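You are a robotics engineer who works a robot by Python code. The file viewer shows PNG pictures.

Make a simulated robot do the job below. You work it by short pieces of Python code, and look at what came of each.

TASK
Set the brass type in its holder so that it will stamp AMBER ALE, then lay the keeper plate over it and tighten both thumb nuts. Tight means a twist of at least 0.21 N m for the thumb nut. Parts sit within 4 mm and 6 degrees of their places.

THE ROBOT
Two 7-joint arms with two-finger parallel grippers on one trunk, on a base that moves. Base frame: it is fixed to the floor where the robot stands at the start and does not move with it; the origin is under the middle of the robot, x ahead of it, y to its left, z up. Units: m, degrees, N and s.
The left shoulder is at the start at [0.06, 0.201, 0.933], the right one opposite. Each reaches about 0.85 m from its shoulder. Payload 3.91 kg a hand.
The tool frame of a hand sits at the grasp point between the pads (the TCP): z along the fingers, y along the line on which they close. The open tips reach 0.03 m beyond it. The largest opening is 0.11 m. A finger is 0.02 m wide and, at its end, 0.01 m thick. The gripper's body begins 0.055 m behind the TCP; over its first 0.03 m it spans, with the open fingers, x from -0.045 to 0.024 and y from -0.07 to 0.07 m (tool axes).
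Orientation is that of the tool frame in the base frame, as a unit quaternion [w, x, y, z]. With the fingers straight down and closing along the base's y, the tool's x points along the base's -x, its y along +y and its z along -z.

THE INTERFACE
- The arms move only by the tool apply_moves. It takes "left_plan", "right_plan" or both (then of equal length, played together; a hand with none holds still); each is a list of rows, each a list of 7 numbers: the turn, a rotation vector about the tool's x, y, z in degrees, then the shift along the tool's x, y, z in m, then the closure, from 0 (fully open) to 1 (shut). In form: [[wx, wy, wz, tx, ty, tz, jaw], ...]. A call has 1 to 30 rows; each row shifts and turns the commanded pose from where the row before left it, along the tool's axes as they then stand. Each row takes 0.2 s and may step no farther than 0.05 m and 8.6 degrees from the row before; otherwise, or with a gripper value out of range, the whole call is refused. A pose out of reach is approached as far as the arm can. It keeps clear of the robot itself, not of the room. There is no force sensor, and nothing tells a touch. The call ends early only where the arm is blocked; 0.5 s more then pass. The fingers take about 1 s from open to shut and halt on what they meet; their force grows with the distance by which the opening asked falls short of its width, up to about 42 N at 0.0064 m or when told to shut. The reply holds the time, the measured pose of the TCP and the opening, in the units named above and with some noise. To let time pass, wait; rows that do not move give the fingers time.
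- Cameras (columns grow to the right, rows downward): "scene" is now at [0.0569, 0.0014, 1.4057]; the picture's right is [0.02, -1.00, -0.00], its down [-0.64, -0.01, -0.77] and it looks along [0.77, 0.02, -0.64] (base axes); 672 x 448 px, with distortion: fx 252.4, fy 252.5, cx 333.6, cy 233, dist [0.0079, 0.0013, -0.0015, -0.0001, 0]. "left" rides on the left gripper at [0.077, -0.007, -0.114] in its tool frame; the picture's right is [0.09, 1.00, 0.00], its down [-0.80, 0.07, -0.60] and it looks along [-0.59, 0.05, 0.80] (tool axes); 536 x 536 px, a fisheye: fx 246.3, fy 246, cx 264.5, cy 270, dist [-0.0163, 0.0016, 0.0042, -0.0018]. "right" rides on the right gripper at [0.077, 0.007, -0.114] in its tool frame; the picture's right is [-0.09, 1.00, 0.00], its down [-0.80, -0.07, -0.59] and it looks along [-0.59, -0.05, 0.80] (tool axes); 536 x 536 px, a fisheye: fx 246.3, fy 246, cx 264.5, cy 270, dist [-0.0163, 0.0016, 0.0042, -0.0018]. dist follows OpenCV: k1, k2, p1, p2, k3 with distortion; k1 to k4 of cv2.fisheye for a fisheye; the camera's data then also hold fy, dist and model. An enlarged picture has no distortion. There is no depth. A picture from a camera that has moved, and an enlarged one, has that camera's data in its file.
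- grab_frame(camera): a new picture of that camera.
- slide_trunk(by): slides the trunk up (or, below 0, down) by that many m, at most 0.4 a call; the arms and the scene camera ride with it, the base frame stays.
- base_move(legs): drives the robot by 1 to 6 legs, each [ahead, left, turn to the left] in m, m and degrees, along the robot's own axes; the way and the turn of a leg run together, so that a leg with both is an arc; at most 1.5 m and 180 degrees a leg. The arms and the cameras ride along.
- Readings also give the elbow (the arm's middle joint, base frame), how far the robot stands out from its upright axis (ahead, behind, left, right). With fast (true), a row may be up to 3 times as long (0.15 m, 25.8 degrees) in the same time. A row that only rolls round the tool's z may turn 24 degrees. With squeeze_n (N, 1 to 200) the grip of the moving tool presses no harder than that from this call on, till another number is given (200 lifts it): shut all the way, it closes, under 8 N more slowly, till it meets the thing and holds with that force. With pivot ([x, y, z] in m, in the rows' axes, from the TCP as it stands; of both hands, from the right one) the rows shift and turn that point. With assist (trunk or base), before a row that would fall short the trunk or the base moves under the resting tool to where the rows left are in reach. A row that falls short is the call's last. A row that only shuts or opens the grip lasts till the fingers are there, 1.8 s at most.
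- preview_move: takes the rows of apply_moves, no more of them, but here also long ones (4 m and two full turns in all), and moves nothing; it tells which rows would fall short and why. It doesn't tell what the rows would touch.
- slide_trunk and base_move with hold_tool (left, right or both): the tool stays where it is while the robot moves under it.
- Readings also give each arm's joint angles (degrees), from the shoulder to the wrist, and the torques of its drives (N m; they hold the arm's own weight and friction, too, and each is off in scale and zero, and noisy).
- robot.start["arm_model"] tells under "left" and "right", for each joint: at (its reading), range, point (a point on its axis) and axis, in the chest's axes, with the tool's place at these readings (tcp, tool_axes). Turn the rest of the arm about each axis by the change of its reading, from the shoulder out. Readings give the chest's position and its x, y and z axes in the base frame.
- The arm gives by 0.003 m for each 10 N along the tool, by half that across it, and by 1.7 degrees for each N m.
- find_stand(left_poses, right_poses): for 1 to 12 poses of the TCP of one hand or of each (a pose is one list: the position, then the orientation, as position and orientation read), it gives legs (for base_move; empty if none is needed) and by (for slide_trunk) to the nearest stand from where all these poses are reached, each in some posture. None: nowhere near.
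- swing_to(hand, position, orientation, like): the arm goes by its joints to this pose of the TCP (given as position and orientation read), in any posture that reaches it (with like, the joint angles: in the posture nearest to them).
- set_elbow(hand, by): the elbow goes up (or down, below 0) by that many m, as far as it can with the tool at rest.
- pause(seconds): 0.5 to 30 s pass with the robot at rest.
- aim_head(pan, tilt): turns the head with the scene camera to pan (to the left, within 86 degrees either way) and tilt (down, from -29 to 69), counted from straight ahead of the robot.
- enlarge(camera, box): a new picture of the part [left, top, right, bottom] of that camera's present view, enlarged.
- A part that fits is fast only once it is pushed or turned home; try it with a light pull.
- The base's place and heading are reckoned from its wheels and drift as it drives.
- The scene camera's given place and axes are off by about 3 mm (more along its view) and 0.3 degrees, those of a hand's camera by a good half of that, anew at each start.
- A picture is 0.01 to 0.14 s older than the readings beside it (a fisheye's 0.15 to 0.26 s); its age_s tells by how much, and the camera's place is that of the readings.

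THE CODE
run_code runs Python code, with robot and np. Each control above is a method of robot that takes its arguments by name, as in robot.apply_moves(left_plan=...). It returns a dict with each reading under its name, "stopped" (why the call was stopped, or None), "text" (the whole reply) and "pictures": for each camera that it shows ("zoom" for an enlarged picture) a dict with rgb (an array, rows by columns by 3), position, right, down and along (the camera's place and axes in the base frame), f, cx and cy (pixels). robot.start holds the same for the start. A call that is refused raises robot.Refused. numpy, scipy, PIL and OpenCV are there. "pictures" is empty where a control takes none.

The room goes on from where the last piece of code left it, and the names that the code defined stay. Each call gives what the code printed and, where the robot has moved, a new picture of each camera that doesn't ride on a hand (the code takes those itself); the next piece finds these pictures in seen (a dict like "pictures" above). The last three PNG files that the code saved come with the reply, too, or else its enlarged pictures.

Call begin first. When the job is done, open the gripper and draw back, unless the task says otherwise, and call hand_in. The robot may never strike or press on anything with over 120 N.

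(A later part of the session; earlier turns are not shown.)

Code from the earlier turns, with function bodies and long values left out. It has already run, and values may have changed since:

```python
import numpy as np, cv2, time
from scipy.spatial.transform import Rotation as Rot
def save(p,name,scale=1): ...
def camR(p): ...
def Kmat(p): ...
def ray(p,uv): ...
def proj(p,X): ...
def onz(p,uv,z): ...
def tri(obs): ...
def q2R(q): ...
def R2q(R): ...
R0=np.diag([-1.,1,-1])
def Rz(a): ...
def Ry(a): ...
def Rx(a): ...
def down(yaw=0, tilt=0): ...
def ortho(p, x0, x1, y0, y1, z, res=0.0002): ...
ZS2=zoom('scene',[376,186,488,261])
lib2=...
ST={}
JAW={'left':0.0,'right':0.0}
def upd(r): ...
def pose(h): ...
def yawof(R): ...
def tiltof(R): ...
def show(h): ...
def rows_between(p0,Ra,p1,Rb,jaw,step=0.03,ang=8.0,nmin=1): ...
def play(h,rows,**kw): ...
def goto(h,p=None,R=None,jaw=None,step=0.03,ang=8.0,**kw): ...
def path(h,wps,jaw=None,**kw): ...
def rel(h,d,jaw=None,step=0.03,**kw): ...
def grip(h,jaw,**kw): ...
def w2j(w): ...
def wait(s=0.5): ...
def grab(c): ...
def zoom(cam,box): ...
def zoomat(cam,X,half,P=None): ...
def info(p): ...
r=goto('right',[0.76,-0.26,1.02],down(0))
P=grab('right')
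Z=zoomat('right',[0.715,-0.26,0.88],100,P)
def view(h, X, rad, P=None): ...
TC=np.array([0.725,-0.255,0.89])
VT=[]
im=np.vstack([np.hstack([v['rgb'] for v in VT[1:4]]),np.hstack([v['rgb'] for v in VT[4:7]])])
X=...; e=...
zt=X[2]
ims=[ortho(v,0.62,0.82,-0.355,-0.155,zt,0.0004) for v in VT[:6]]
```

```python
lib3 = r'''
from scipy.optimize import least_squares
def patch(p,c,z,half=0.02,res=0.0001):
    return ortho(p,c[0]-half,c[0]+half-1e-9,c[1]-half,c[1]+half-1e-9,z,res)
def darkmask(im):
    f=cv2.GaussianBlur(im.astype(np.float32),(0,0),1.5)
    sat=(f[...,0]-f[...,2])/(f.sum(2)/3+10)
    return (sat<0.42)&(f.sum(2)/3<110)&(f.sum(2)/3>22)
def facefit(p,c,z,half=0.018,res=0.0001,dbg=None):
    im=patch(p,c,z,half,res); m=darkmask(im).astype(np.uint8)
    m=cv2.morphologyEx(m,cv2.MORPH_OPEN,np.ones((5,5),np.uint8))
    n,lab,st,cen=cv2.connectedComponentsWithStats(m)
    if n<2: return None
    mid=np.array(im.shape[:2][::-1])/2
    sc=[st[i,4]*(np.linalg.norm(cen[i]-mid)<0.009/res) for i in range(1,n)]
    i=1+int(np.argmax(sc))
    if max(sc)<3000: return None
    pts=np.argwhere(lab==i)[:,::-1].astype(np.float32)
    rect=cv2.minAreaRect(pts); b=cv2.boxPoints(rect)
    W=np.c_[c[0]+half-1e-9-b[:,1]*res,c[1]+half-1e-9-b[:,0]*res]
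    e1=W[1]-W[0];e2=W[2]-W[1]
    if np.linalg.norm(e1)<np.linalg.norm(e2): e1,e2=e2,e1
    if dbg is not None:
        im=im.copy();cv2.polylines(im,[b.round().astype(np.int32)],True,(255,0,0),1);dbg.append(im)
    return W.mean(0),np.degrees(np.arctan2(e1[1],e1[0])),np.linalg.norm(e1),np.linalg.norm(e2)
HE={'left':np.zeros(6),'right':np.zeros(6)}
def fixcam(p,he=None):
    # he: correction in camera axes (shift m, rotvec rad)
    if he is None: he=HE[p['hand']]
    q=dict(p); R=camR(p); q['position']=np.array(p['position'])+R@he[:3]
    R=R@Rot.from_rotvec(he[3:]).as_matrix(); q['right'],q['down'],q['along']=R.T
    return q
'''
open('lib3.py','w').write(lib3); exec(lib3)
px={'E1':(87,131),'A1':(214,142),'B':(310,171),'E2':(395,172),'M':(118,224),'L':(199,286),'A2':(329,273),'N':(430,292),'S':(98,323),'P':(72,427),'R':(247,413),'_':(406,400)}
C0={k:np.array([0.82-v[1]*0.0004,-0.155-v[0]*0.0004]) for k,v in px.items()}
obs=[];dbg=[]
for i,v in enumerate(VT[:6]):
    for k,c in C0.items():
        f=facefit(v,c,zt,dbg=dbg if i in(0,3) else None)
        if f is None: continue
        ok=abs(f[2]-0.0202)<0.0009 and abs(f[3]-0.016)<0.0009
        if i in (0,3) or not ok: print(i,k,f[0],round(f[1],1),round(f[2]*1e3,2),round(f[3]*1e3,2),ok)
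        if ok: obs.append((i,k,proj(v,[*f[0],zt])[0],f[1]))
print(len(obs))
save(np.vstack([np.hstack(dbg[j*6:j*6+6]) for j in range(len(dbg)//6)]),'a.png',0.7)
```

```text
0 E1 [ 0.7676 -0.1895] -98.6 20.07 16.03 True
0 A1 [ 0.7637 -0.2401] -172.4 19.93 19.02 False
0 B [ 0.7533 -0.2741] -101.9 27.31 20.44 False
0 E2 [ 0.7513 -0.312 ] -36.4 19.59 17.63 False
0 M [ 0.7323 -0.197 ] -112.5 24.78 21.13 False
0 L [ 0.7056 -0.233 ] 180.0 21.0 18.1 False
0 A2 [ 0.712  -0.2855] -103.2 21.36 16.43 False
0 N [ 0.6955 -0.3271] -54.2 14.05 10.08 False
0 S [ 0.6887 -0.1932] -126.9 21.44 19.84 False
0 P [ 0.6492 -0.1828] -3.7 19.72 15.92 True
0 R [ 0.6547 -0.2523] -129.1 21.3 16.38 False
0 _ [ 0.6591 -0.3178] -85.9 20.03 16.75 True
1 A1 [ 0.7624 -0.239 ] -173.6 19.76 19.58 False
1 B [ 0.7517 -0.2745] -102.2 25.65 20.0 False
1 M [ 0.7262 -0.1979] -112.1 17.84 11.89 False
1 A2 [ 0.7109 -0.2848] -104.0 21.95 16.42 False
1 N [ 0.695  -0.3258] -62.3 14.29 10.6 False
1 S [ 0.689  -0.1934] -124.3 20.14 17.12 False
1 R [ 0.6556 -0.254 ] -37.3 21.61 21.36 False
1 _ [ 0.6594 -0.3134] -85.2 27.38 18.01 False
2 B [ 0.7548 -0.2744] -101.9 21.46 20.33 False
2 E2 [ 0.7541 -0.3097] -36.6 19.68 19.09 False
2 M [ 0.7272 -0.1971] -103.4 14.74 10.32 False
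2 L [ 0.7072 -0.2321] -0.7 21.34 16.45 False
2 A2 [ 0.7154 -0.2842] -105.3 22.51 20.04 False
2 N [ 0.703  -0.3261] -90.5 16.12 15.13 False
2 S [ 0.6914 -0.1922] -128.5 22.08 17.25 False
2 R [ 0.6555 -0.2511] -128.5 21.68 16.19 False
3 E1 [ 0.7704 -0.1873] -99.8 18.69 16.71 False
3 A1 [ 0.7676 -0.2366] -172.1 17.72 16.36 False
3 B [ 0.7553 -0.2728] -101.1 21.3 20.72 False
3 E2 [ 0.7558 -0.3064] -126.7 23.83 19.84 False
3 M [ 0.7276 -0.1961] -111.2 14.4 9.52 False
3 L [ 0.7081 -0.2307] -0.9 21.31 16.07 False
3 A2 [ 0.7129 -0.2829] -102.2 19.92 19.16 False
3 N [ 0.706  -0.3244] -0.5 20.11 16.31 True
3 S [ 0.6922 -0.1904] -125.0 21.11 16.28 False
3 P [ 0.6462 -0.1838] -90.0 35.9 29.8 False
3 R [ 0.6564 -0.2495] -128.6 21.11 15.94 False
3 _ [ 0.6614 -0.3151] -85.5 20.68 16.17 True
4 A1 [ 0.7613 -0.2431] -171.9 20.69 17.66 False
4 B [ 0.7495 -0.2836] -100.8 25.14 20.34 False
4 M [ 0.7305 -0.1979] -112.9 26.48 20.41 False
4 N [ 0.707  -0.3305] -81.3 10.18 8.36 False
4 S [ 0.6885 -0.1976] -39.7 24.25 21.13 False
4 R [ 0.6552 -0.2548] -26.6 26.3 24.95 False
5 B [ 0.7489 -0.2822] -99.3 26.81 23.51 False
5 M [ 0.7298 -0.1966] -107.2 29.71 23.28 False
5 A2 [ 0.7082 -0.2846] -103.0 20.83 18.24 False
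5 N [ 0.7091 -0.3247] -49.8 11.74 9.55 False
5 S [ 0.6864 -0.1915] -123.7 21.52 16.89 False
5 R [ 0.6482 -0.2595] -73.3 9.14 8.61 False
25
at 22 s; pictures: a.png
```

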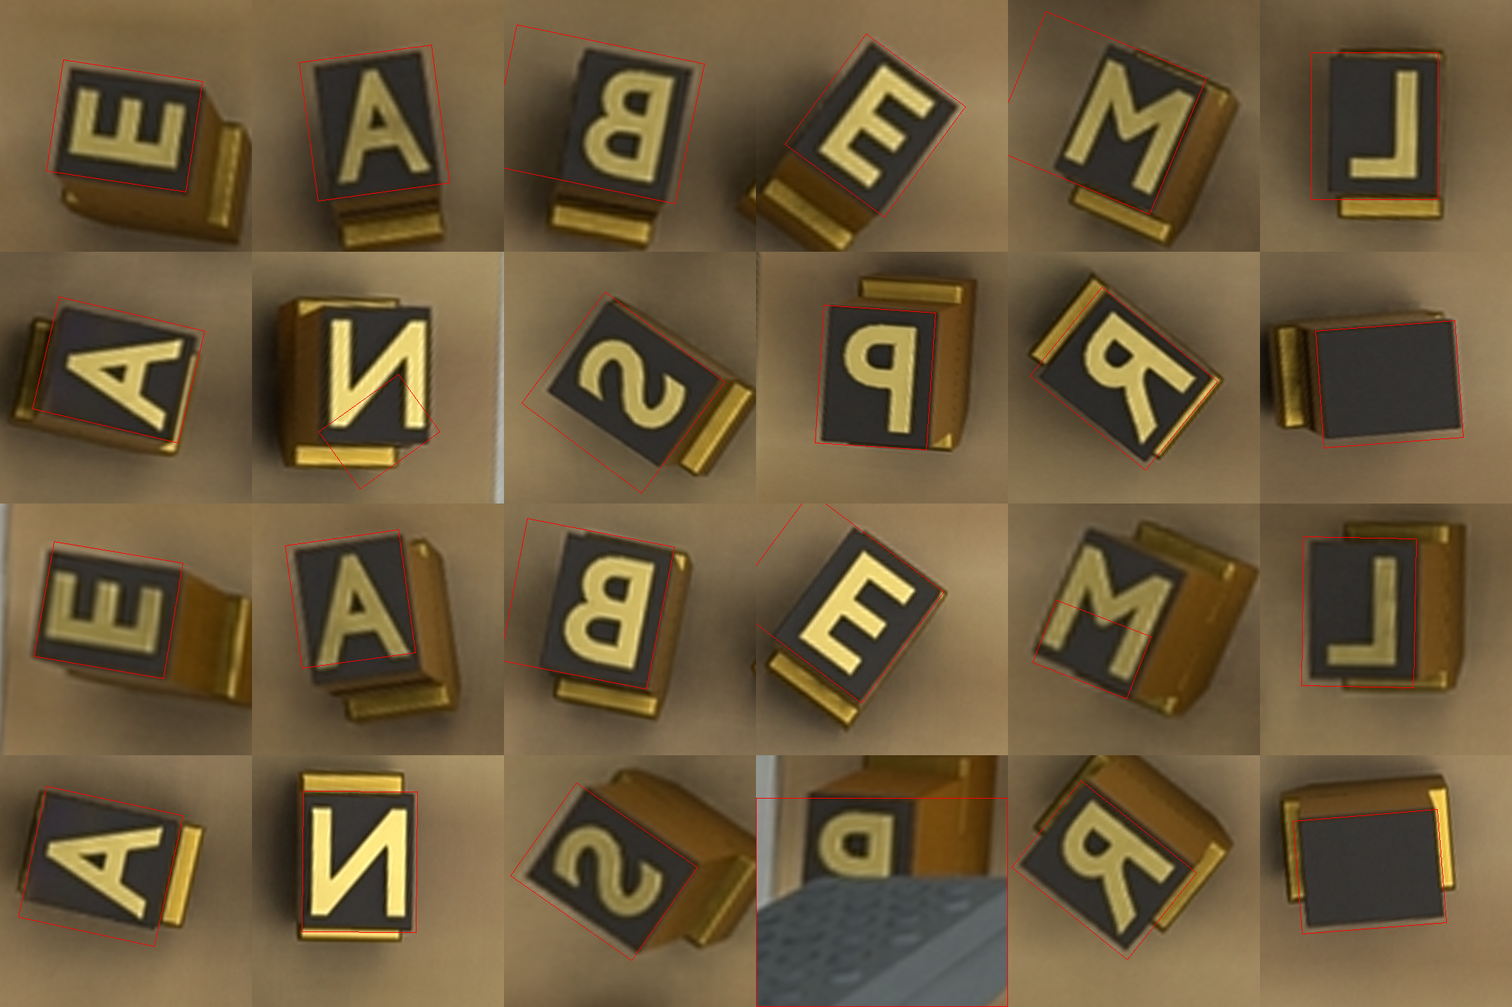

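```python
lib4 = r'''
from scipy.ndimage import map_coordinates
from scipy.optimize import minimize
def facefit(p,c,z,th,half=0.02,res=0.0001,dbg=None,L=0.020,W=0.016,srch=0.005,free=False,asr=4):
    im=patch(p,c,z,half,res); f=cv2.GaussianBlur(im.astype(np.float32),(0,0),1.0)
    F=np.clip(f[...,0]-f[...,2],0,40)+0.3*np.clip(f.sum(2)/3,40,90)
    s=np.linspace(-0.44,0.44,24)
    def ring(L,W,o):
        return np.vstack([np.c_[np.full(24,L/2+o),s*W],np.c_[np.full(24,-L/2-o),s*W],np.c_[s*L,np.full(24,W/2+o)],np.c_[s*L,np.full(24,-W/2-o)]])
    def samp(x,P):
        a=np.radians(x[2]);R=np.array([[np.cos(a),-np.sin(a)],[np.sin(a),np.cos(a)]])
        Q=P@R.T+np.array(x[:2])*1e-3
        return map_coordinates(F,[(half-Q[:,0])/res,(half-Q[:,1])/res],order=1,mode='nearest')
    def cost(x,o=(0.0002,0.0005)):
        l,w=(x[3]*1e-3,x[4]*1e-3) if len(x)>3 else (L,W)
        return sum(samp(x,ring(l,w,-d)).mean()-samp(x,ring(l,w,d)).mean() for d in o)/len(o)
    best=None
    g=np.arange(-srch*1e3,srch*1e3+.01,0.5)
    for a in np.arange(th-asr,th+asr+.1,4):
        for x in g:
            for y in g:
                v=cost([x,y,a],(0.0006,))
                if best is None or v<best[0]: best=(v,[x,y,a])
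    x0=best[1]+([L*1e3,W*1e3] if free else [])
    r=minimize(cost,x0,method='Nelder-Mead',options=dict(xatol=0.005,fatol=1e-4,initial_simplex=np.vstack([x0]+[np.array(x0)+np.eye(len(x0))[i]*(1.5 if i==2 else 0.3) for i in range(len(x0))])))
    x=r.x
    if dbg is not None:
        l,w=(x[3]*1e-3,x[4]*1e-3) if len(x)>3 else (L,W)
        a=np.radians(x[2]);R=np.array([[np.cos(a),-np.sin(a)],[np.sin(a),np.cos(a)]])
        Q=np.array([[l,w],[l,-w],[-l,-w],[-l,w]])/2@R.T+x[:2]*1e-3
        b=np.c_[(half-Q[:,1])/res,(half-Q[:,0])/res]
        im=im.copy();cv2.polylines(im,[b.round().astype(np.int32)],True,(255,0,0),1);dbg.append(im)
    return np.array(c[:2])+x[:2]*1e-3,x[2],-r.fun,x[3:]
'''
open('lib4.py','w').write(lib4); exec(lib4)
# angle = direction of letter's top (away from nick), in base frame
TH0={'E1':-98.6,'A1':7.6,'B':-11.5,'E2':143.5,'M':-22.5,'L':0,'A2':77,'N':0,'S':54,'P':-3.5,'R':51.5,'_':-85.5}
obs=[];dbg=[]
t0=time.time()
for i,v in enumerate(VT[:6]):
    for k,c in C0.items():
        if i==3 and k=='P': dbg.append(np.zeros((400,400,3),np.uint8));continue
        f=facefit(v,c,zt,TH0[k],dbg=dbg if i in(0,3) else None,free=True,asr=0)
        obs.append((i,k,proj(v,[*f[0],zt])[0],f[1],f[2],f[3]))
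print(time.time()-t0)
print(np.array([o[5] for o in obs]).mean(0),np.array([o[5] for o in obs]).std(0),np.array([o[4] for o in obs]).round(0))
save(np.vstack([np.hstack(dbg[j*6:j*6+6]) for j in range(len(dbg)//6)]),'a.png',0.6)
names=list(C0)
def res(x):
    he=x[:6];z=x[6];XY=x[7:].reshape(-1,2);out=[]
    cams=[fixcam(v,he) for v in VT[:6]]
    for i,k,uv,*_ in obs: out.append((onz(cams[i],uv,z)[0,:2]-XY[names.index(k)])*1e3)
    return np.r_[np.ravel(out),he[:3]/0.002*0.2,he[3:]/0.003*0.2]
x0=np.r_[np.zeros(6),zt,np.ravel([C0[k] for k in names])]
s=least_squares(res,x0,loss='soft_l1',f_scale=0.3,x_scale=1e-3)
print(s.x[:7],np.degrees(s.x[3:6]),res(s.x)[:-6].std())
rr=res(s.x)[:-6].reshape(-1,2)
for i in range(6): print(i,rr[[o[0]==i for o in obs]].mean(0),rr[[o[0]==i for o in obs]].std(0))
```

```text
14.455275535583496
[19.3046 15.5029] [0.2545 0.1922] [25. 22. 20. 23. 17. 22. 22. 20. 29. 32. 30. 30. 27. 26. 25. 26. 20. 26. 26. 22. 31. 31. 31. 31. 23. 24. 24. 27. 16. 19. 26. 23. 26. 29. 29. 28. 22. 25. 21.
 26. 15. 23. 20. 27. 25. 27. 30. 28. 25. 22. 22. 21. 28. 23. 16. 29. 34. 27. 27. 31. 26. 20. 23. 26. 25. 20. 13. 31. 32. 27. 23.]
[ 0.0038  0.0174 -0.0268 -0.0001 -0.0092  0.0086  0.9247] [-0.0073 -0.5261  0.4949] 0.5556859535836359
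0 [-0.195   0.3859] [0.2787 0.3315]
1 [-0.1016  0.1011] [0.0797 0.1068]
2 [0.0327 0.2838] [0.1807 0.1083]
3 [ 0.3154 -0.1022] [0.0834 0.0651]
4 [-0.321  -1.6786] [0.0691 0.0795]
5 [ 0.297  -0.1062] [0.1548 0.2287]
at 22 s; pictures: a.png
```

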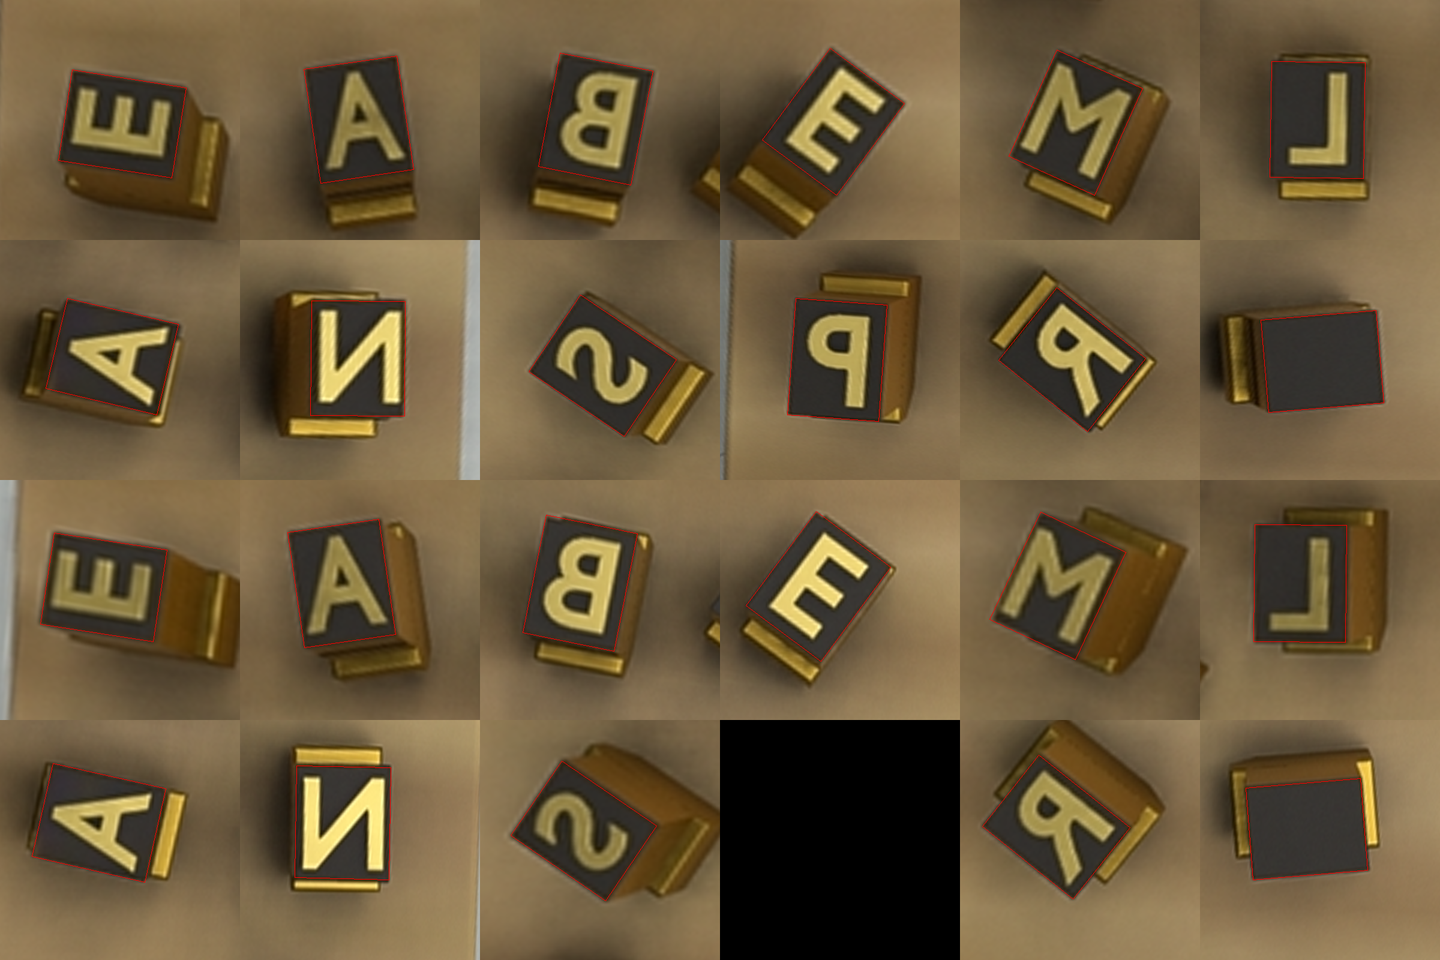

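```python
VT=VT[:6]
def lookpose(target,R,dist,off=(0.035,0.0)):
    # TCP position so that target lies at tool coords (off_x, off_y, dist)
    return np.array(target)-R@np.array([off[0],off[1],dist])
for R in [down(0,-25),down(0,20),Rx(22)@down(0),Rx(-22)@down(0),down(-45),down(45)]:
    p=lookpose(TC,R,0.115,(0.02,0))
    goto('right',p,R); wait(0.5); show('right')
    VT.append(view('right',TC,0.09))
for d in [(0.02,0,0),(-0.02,0,0),(0,0.02,0),(0,-0.02,0)]:
    p=np.array([0.74,-0.255,1.0])
    path('right',[(p+d,down(0)),(p,None,0.01)]); wait(0.5); show('right')
    VT.append(view('right',TC,0.09))
for i,v in enumerate(VT):
    if i<6: continue
    for k,c in C0.items():
        uv=proj(v,[*c,zt])[0]
        if uv.min()<25 or uv.max()>510: continue
        f=facefit(v,c,zt,TH0[k],free=True,asr=0)
        if f[2]>12 and abs(f[3][0]-19.3)<0.8 and abs(f[3][1]-15.5)<0.7: obs.append((i,k,proj(v,[*f[0],zt])[0],f[1],f[2],f[3]))
print(len(obs))
```

```text
right t=23.9 [ 0.7884 -0.2551  0.9847] yaw -0.35 lean [-17.44  -0.06] w 0.11 q [-6.3, 51.1, -8.9, 31.9, -13.7, 115.1, -0.9] tq [-5.92, -16.46, 0.71, -5.24, 0.03, 0.25, 0.0]
right t=25.8 [ 0.7033 -0.2554  1.0048] yaw -0.12 lean [19.31  0.09] w 0.11 q [-14.3, 9.1, -8.6, 93.1, -22.5, 61.1, 10.5] tq [-3.03, -6.6, 2.12, -6.16, 0.05, -0.41, -0.04]
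right t=27.5 [ 0.7442 -0.2973  0.9978] yaw 0.58 lean [-0.22 21.47] w 0.11 q [3.9, 28.4, -8.3, 61.6, 5.8, 90.8, -11.8] tq [-4.74, -13.33, 1.62, -5.38, 0.45, -0.1, 0.03]
right t=30.3 [ 0.746  -0.2138  0.9959] yaw -0.47 lean [ -0.2  -21.27] w 0.11 q [-27.2, 34.2, -16.3, 68.6, -31.5, 89.1, 16.8] tq [-4.72, -11.52, 0.78, -5.7, -0.34, 0.0, -0.02]
right t=32.7 [ 0.7402 -0.2686  1.0052] yaw -44.92 lean [ 0.17 -0.19] w 0.11 q [-17.1, 27.4, -20.7, 67.1, -10.8, 86.3, 44.0] tq [-4.41, -10.93, 1.05, -5.77, 0.07, -0.09, -0.05]
right t=35.9 [ 0.7399 -0.2374  1.004 ] yaw 44.77 lean [-0.32 -0.13] w 0.11 q [-9.9, 27.3, -3.6, 67.7, -18.3, 87.8, -37.1] tq [-4.57, -11.72, 1.75, -5.66, 0.07, -0.12, 0.04]
right t=38.4 [ 0.7385 -0.2568  0.9997] yaw 0.23 lean [0.11 0.23] w 0.11 q [-12.7, 26.8, -11.9, 68.4, -14.6, 85.9, 2.8] tq [-4.45, -10.84, 1.4, -5.76, 0.07, -0.08, -0.01]
right t=40.0 [ 0.7407 -0.255   0.9999] yaw 0.23 lean [0.11 0.23] w 0.11 q [-14.5, 27.2, -14.6, 68.2, -13.3, 85.7, 2.2] tq [-4.4, -11.51, 1.29, -5.68, 0.06, -0.11, -0.02]
right t=41.4 [ 0.7391 -0.2544  1.001 ] yaw -0.34 lean [ 0.11 -0.34] w 0.11 q [-14.8, 27.1, -14.7, 68.4, -13.8, 85.7, 2.9] tq [-4.46, -10.83, 1.3, -5.69, 0.06, -0.11, -0.01]
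right t=42.9 [ 0.7414 -0.2559  1.0001] yaw 0.11 lean [-0.    0.23] w 0.11 q [-14.3, 27.3, -14.4, 68.1, -13.3, 85.8, 2.1] tq [-4.41, -11.13, 1.41, -5.71, 0.09, -0.11, -0.01]
188
at 43 s; pictures: scene, 083_zoom.png, 087_zoom.png, 091_zoom.png
```

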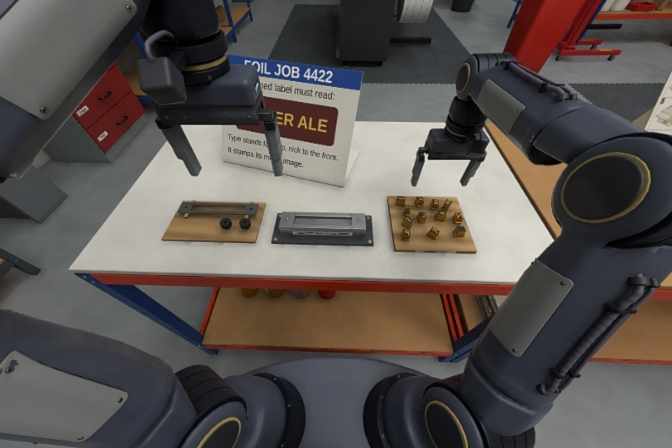

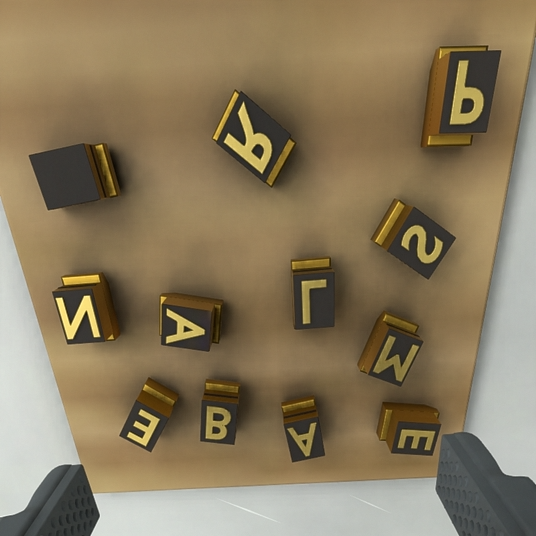

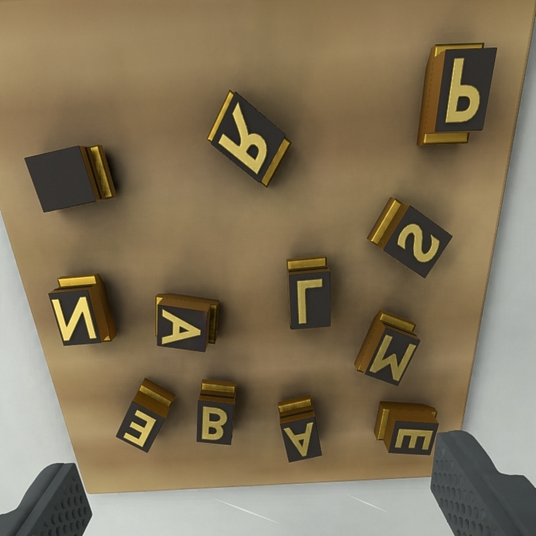

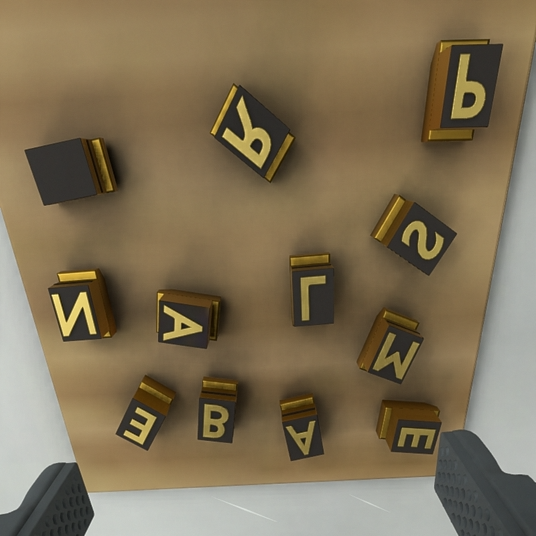

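```python
nv=len(VT)
def res(x,ret=False):
    he=x[:6];z=x[6];XY=x[7:31].reshape(-1,2);D=x[31:].reshape(-1,3);out=[]
    cams=[fixcam(v,he) for v in VT]
    for c,d in zip(cams,D): c['position']=c['position']+d
    for i in range(nv):
        oo=[o for o in obs if o[0]==i]
        if not oo: continue
        P=np.array([[*XY[names.index(o[1])],z] for o in oo])
        dd=ray(cams[i],[o[2] for o in oo]); V=P-cams[i]['position']; V/=np.linalg.norm(V,axis=1)[:,None]
        out+=list(np.ravel(((dd-V)@camR(cams[i]))[:,:2])*0.23/0.00012)
    return np.r_[out,he[:3]/0.002,he[3:]/0.003,D.ravel()/0.0006]
x0=np.r_[np.zeros(6),zt,np.ravel([C0[k] for k in names]),np.zeros(nv*3)]
s=least_squares(res,x0,loss='soft_l1',f_scale=2,x_scale=1e-3)
print(s.x[:7],np.degrees(s.x[3:6]),res(s.x)[:-6-3*nv].std())
print((s.x[31:].reshape(-1,3)*1e3).round(2))
cov=np.linalg.inv(s.jac.T@s.jac);print(np.sqrt(np.diag(cov))[:9]*1e3)
```

```text
[ 0.0023 -0.001  -0.0005  0.0015  0.0019  0.0004  0.8959] [0.0872 0.1086 0.0202] 0.6327302373454579
[[-0.05 -0.83  1.08]
 [ 0.74 -1.38  0.41]
 [ 0.15 -0.57 -0.45]
 [-0.6   0.15 -0.1 ]
 [ 0.12  1.03  0.12]
 [-0.88 -0.81 -0.54]
 [ 0.03  0.56  0.44]
 [ 0.62  0.58 -0.56]
 [ 0.18 -0.14 -0.43]
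 [ 0.24  0.24  0.57]
 [ 0.63  0.34 -0.42]
 [ 0.22 -0.57  0.8 ]
 [-0.67 -0.3   0.06]
 [-0.68  0.2   0.2 ]
 [-0.69  0.82 -0.2 ]
 [ 0.44  0.34 -0.75]]
[0.3775 0.7939 1.6202 0.8245 1.5691 1.8344 0.8453 0.4824 0.6003]
at 43 s; pictures: none, as the robot has not moved
```

```python
HE['right']=s.x[:6].copy(); ZT=s.x[6]; CT={k:s.x[7:31].reshape(-1,2)[i].copy() for i,k in enumerate(names)}
TH={k:float(np.median([o[3] for o in obs if o[1]==k])) for k in names}
for k in names: print(k,CT[k],round(TH[k],1))
path('left',[([0.60,0.30,1.15],down(0)),([0.70,0.32,1.02],down(0))]); show('left')
HC=np.array([0.68,0.03,0.90])
goto('right',[0.70,0.02,1.0],down(0)); wait(0.5); show('right')
VH=[view('right',HC,0.115)]
save(VH[0],'a.png',2)
VK=[view('left',[0.71,0.32,0.88],0.115)]
save(VK[0],'b.png',2)
```

```text
E1 [ 0.7666 -0.1873] -98.8
A1 [ 0.7628 -0.2382] 8.2
B [ 0.7512 -0.2765] -11.4
E2 [ 0.7503 -0.3104] 143.4
M [ 0.7294 -0.1989] -23.8
L [ 0.7047 -0.2319] -0.7
A2 [ 0.7103 -0.2838] 76.9
N [ 0.7025 -0.3254] -1.0
S [ 0.6887 -0.1918] 55.9
P [ 0.6476 -0.1804] -3.8
R [ 0.6532 -0.2506] 51.2
_ [ 0.6582 -0.3164] -85.4
left t=46.3 [0.6995 0.3201 1.0213] yaw -0.11 lean [-0.11  0.  ] w 0.11 q [-4.7, 18.6, -8.9, 72.0, -17.2, 88.3, -3.4] tq [-5.58, -15.42, 1.58, -3.82, -0.09, 0.01, 0.02]
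right t=49.9 [0.6996 0.0194 1.0001] yaw 0.23 lean [-0.11 -0.  ] w 0.11 q [-39.9, 39.8, -7.6, 65.1, -11.8, 86.7, 35.1] tq [-4.3, -12.41, 1.09, -5.8, 0.08, -0.12, -0.02]
at 50 s; pictures: scene, a.png, b.png
```

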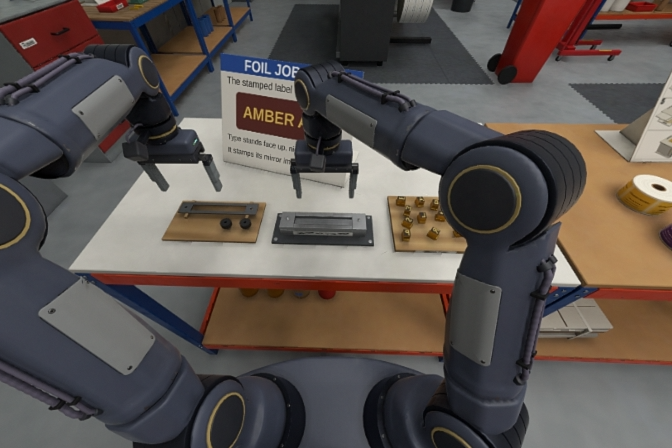

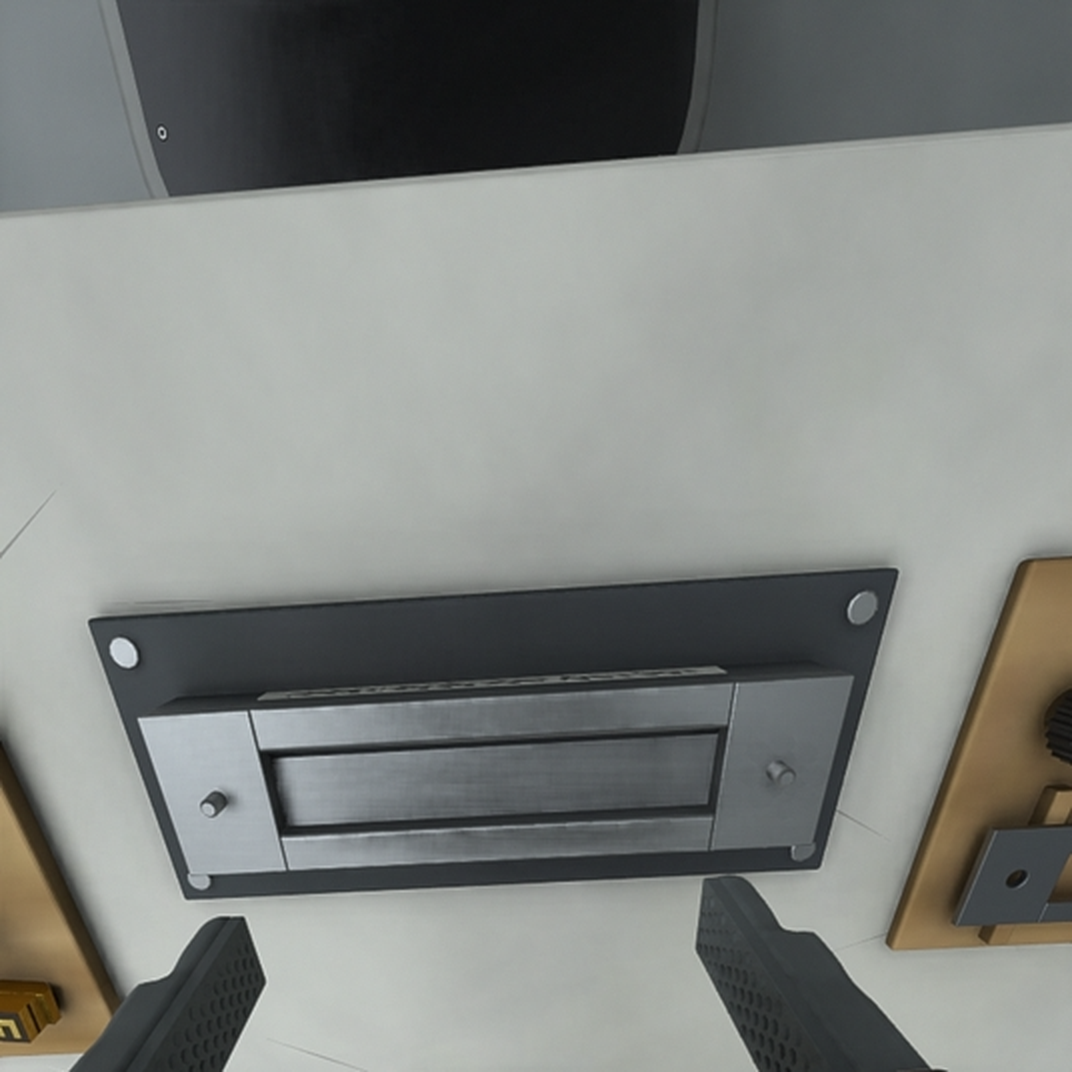

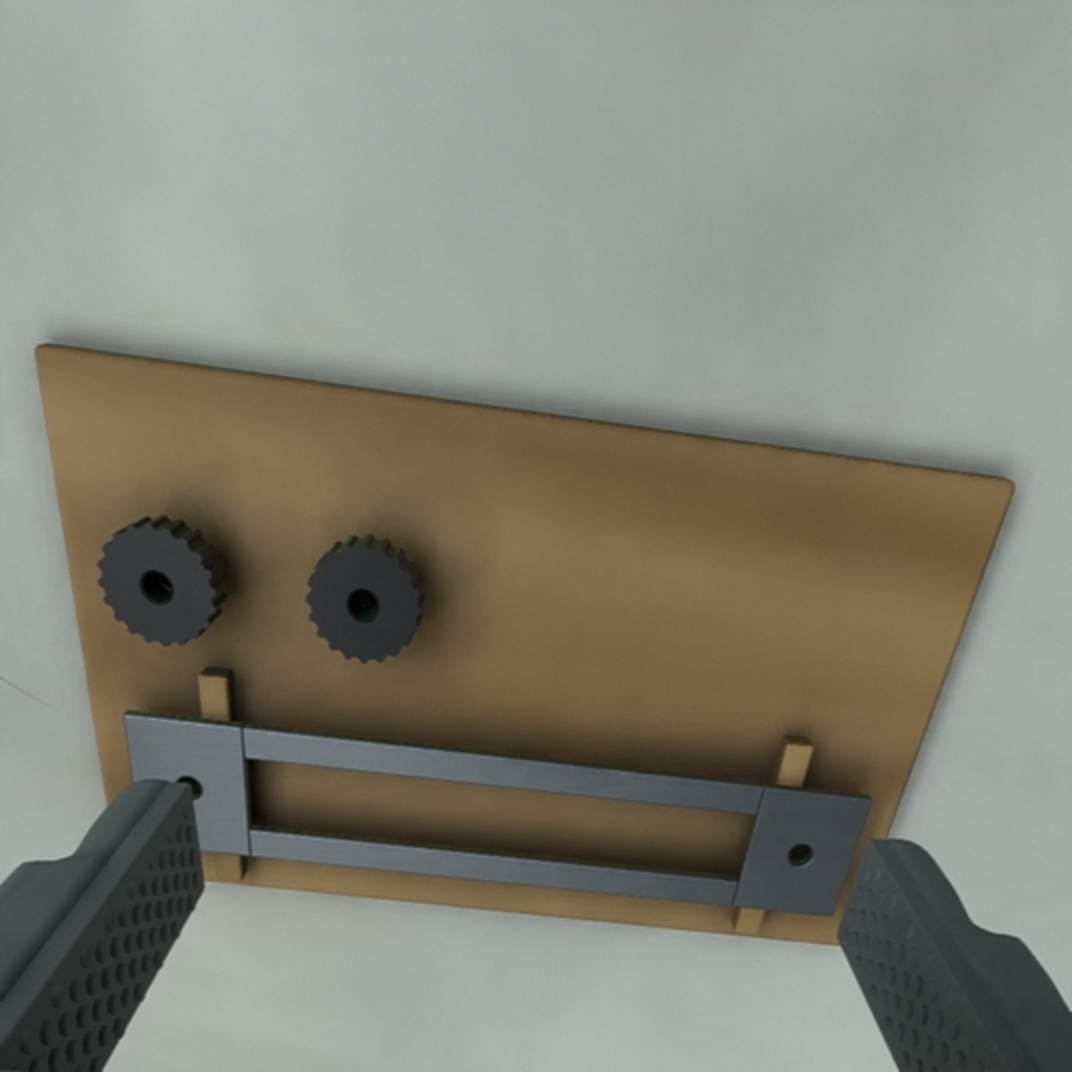

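```python
def view(h,X,rad,P=None):
    P=grab(h) if P is None else P
    X=np.array(X,float)
    if X.ndim==1: pts=np.array([X+rad*np.array([np.cos(a),np.sin(a),0]) for a in np.linspace(0,2*np.pi,16,endpoint=False)])
    else: pts=X
    uv=proj(P,pts); lo=uv.min(0); hi=uv.max(0); c=(lo+hi)/2; half=max(hi-lo)/2
    half=min(half,267); c=np.clip(c,half,536-half)
    Z=zoom(h,[c[0]-half,c[1]-half,c[0]+half,c[1]+half]); Z['tool']=pose(h); Z['hand']=h
    return Z
HB=np.array([[0.68+a,0.025+b,0.90] for a in(-0.035,0.035) for b in(-0.11,0.11)])
VH=[view('right',HB,0)]
for R,p in [(down(0),[0.755,0.025,0.99]),(down(0,20),[0.655,0.025,0.99]),(down(90),[0.68,0.03,0.99]),(down(90),[0.68,0.09,1.0]),(down(-90),[0.68,0.02,0.99])]:
    goto('right',p,R); wait(0.5); show('right')
    VH.append(view('right',HB,0))
im=np.vstack([np.hstack([v['rgb'] for v in VH[0:3]]),np.hstack([v['rgb'] for v in VH[3:6]])]); save(im,'a.png')
```

```text
right t=51.4 [0.7548 0.0246 0.9891] yaw -0.34 lean [ 0.11 -0.11] w 0.11 q [-35.9, 49.5, -7.7, 50.0, -11.4, 91.0, 31.3] tq [-5.05, -15.12, 0.91, -5.65, 0.06, -0.11, -0.03]
right t=53.2 [0.656  0.0249 0.9921] yaw 0.00 lean [19.42  0.23] w 0.11 q [-52.8, 26.8, -11.8, 90.9, -25.3, 62.8, 50.4] tq [-2.78, -8.29, 1.01, -6.2, -0.14, -0.3, -0.05]
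right t=56.6 [0.68   0.0298 0.989 ] yaw 89.84 lean [-0.16 -0.16] w 0.11 q [-32.3, 38.6, 9.3, 70.2, -21.2, 85.7, -45.5] tq [-4.42, -12.77, 2.16, -5.29, 0.06, -0.12, 0.03]
right t=58.2 [0.6806 0.091  1.0001] yaw 90.24 lean [ 0.24 -0.4 ] w 0.11 q [-38.1, 46.0, 9.9, 59.3, -21.4, 90.2, -41.8] tq [-4.17, -14.36, 1.87, -5.39, 0.05, -0.16, -0.02]
right t=63.6 [0.6772 0.0308 0.989 ] yaw -115.73 lean [-0.05  0.51] w 0.11 q [-1.8, 66.6, 88.9, 71.0, -73.6, 115.2, -172.2] tq [-5.49, -14.92, 5.53, -1.45, 0.06, -0.15, -0.01]
at 64 s; pictures: scene, a.png
```

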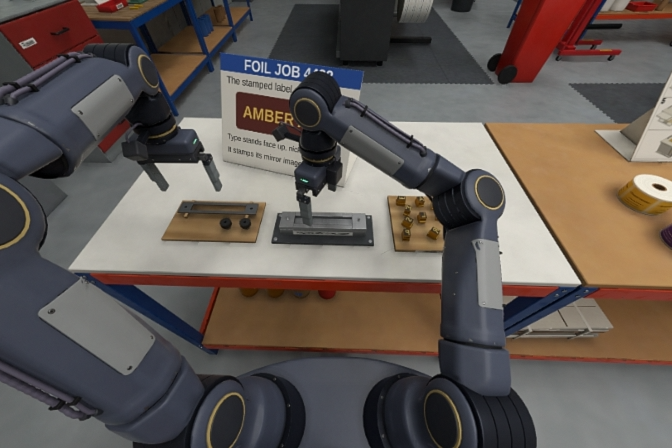

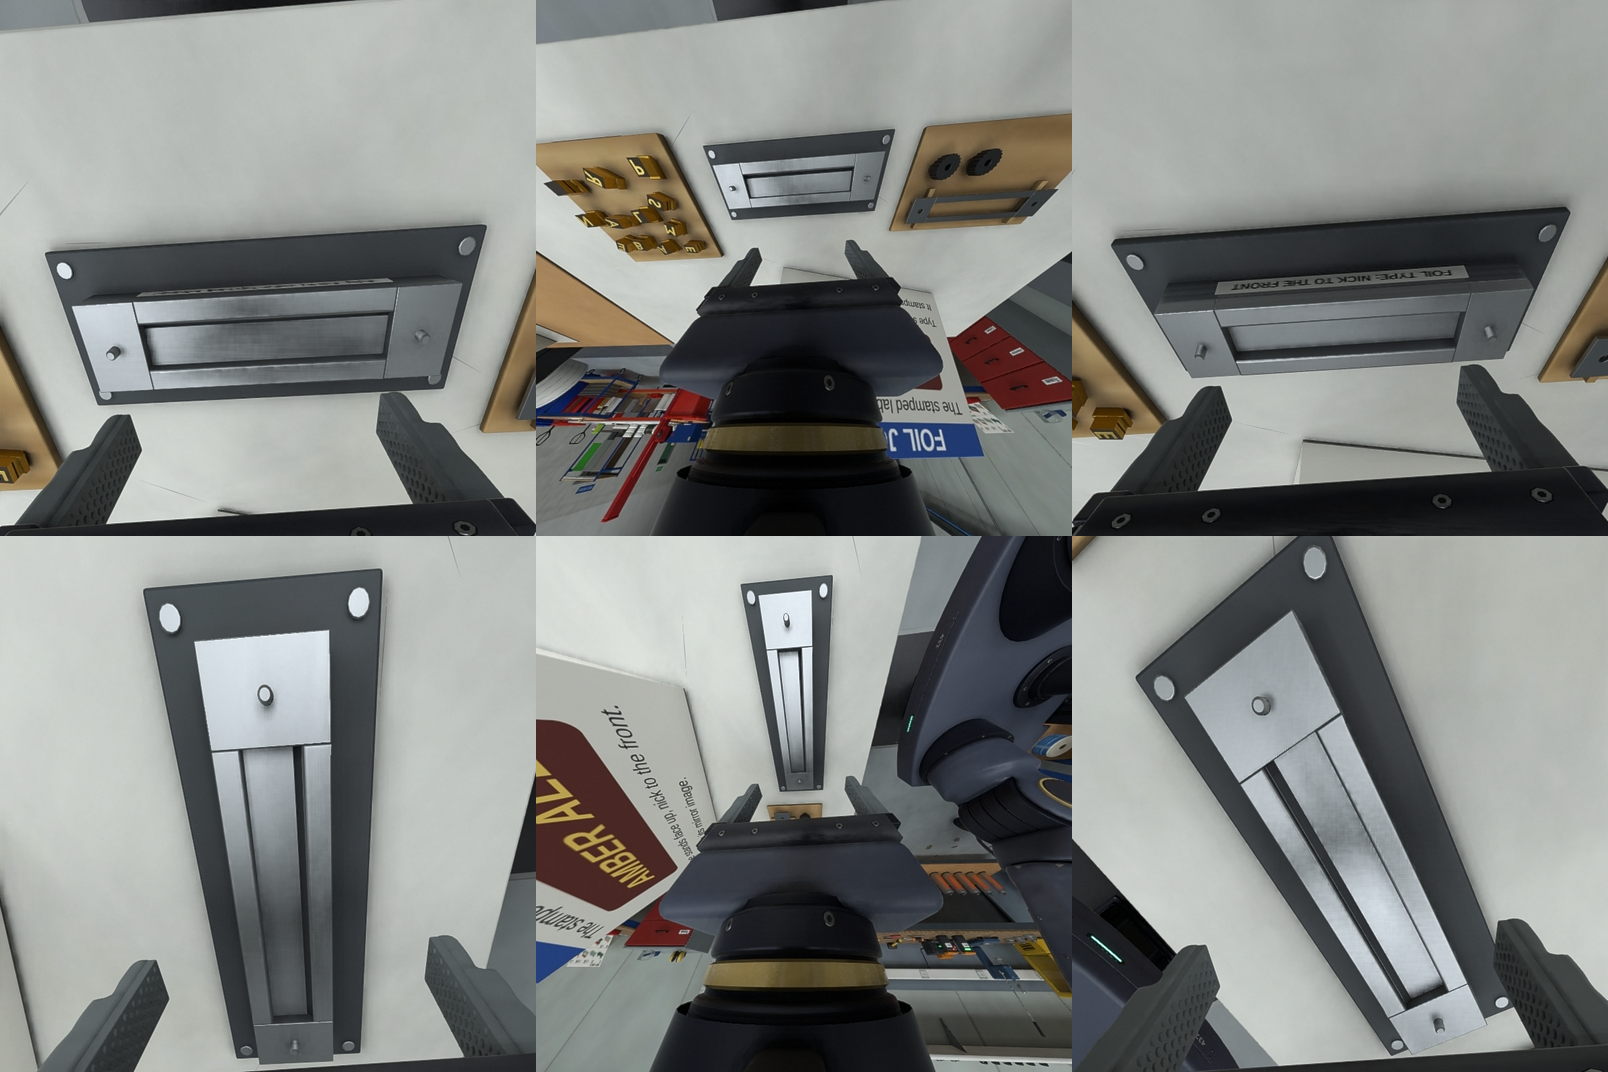

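```python
print(ST['right_elbow'])
path('right',[([0.68,0.03,1.0],down(170)),([0.68,0.03,1.0],down(90))]); show('right'); print(ST['right_elbow'])
F=[fixcam(v) for v in VH]
# slot corners FR (front,right), FL, BR, BL ; stud tops
print('FR',tri([(F[0],(138,325)),(F[2],(1223-1072,315)),(F[3],(303,745-536)),(F[5],(1319-1072,1012-536-0))][:3]))
print('studR top',tri([(F[0],(111,354)),(F[2],(1199-1072,356)),(F[3],(265,694-536)),(F[5],(1440-1072,1027-536))]))
print('studL top',tri([(F[0],(426,337)),(F[2],(1492-1072,335)),(F[3],(295,1049-536)),(F[5],(1260-1072,706-536))]))
print('top corner FR',tri([(F[0],(72,306)),(F[2],(1156-1072,307)),(F[3],(329,630-536))]))
print('top corner BL',tri([(F[0],(440,374)),(F[2],(1505-1072,357)),(F[5],(1293-1072,611-536))]))
print('top corner FL',tri([(F[0],(461,280)),(F[2],(1532-1072,282)),(F[5],(1185-1072,696-536))]))
print('base corner FR',tri([(F[0],(45,253)),(F[2],(1112-1072,244)),(F[3],(382,569-536))]))
```

```text
[0.5913, -0.2373, 1.057]
right t=68.0 [0.68   0.0296 0.9999] yaw 90.00 lean [-0.08 -0.08] w 0.11 q [-13.7, 44.8, 45.8, 68.8, -42.1, 95.2, -32.8] tq [-5.12, -13.88, 3.82, -4.55, 0.14, -0.01, -0.01]
[0.5105, -0.2327, 1.1747]
FR (array([ 0.668 , -0.0466,  0.8898]), array([0.003 , 0.0019, 0.0012]))
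studR top (array([ 0.6809, -0.0631,  0.9071]), array([0.0007, 0.0004, 0.0002, 0.0005]))
studL top (array([0.6863, 0.1167, 0.9057]), array([0.0005, 0.0006, 0.0003, 0.0007]))
top corner FR (array([ 0.6549, -0.0807,  0.8938]), array([0.0017, 0.0014, 0.0005]))
top corner BL (array([0.7125, 0.1335, 0.8986]), array([0.0002, 0.0014, 0.0012]))
top corner FL (array([0.6606, 0.1354, 0.8944]), array([0.0001, 0.0001, 0.0001]))
base corner FR (array([ 0.6305, -0.1002,  0.8664]), array([0.0005, 0.0008, 0.0003]))
at 68 s; pictures: scene
```

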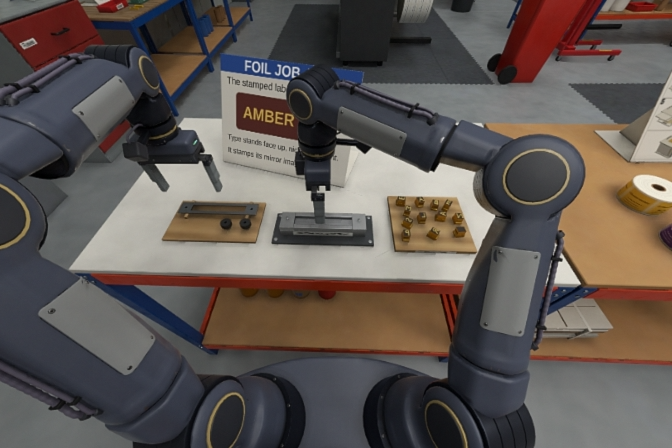

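```python
zh=0.896
def grid(im,x1,y1,res,step=0.01):
    im=im.copy();H,W=im.shape[:2]
    for y in np.arange(np.floor(y1/step)*step,y1-W*res,-step):
        u=int(round((y1-y)/res));cv2.line(im,(u,0),(u,8),(255,0,0),1);cv2.putText(im,'%d'%round(y*1e3),(u-10,20),0,0.35,(255,255,0),1)
    for x in np.arange(np.floor(x1/step)*step,x1-H*res,-step):
        u=int(round((x1-x)/res));cv2.line(im,(0,u),(8,u),(255,0,0),1);cv2.putText(im,'%d'%round(x*1e3),(10,u+4),0,0.35,(255,255,0),1)
    return im
ims=[grid(ortho(v,0.648,0.72,-0.09,0.145,zh,0.0002),0.72,0.145,0.0002) for v in [F[0],F[2],F[3],F[5]]]
save(np.vstack(ims),'a.png')
```

```text
at 68 s; pictures: a.png
```

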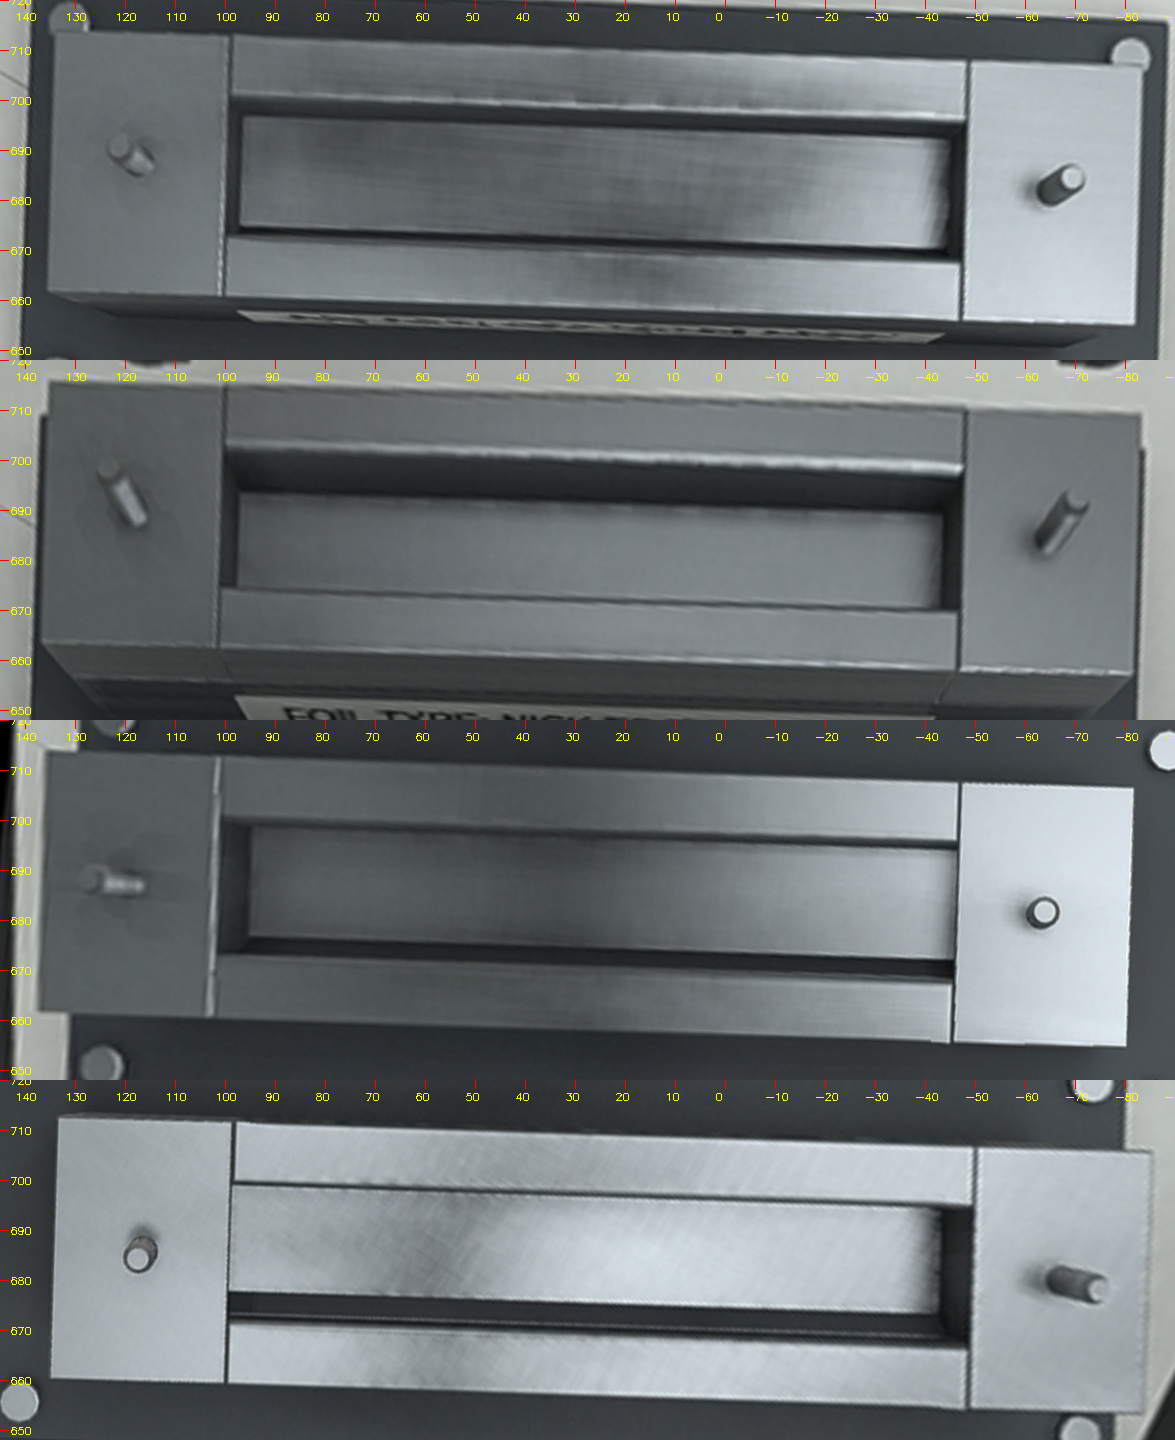

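```python
path('right',[([0.68,-0.15,1.0],down(30)),([0.66,-0.25,0.99],down(0,20))]); 
r=robot.set_elbow(hand='right',by=0.03);upd(r)
R=down(-30,28)
tgt=np.array([*CT['R'],0.885])
p=lookpose(tgt,R,0.065,(-0.0,0)); print(p)
goto('right',p,R); wait(0.5); show('right')
VR=view('right',tgt,0.035); save(VR,'a.png',2); info(VR)
P=grab('right');save(P,'b.png',1.5)
```

```text
[ 0.6267 -0.2353  0.9424]
right t=75.9 [ 0.6257 -0.2362  0.9428] yaw -30.22 lean [ 23.19 -13.52] w 0.11 q [-95.2, 23.0, -93.6, 120.0, -18.2, 39.2, 43.7] tq [-1.74, -0.32, -0.52, -5.72, -0.18, -0.53, -0.03]
{'position': array([ 0.5227, -0.1684,  1.0075]), 'right': array([0.567 , 0.8228, 0.04  ]), 'down': array([ 0.3358, -0.2752,  0.9008]), 'along': array([ 0.7522, -0.4972, -0.4324]), 'f': 1369.5, 'cx': 257.9, 'cy': 618.8, 'age_s': 0.194, 'tool': (array([ 0.6257, -0.2362,  0.9428]), array([[-0.7635,  0.5034,  0.4047],
       [ 0.4447,  0.8641, -0.2359],
       [-0.4684, -0.0002, -0.8835]])), 'hand': 'right'} (536, 536, 3)
at 76 s; pictures: scene, a.png, b.png
```

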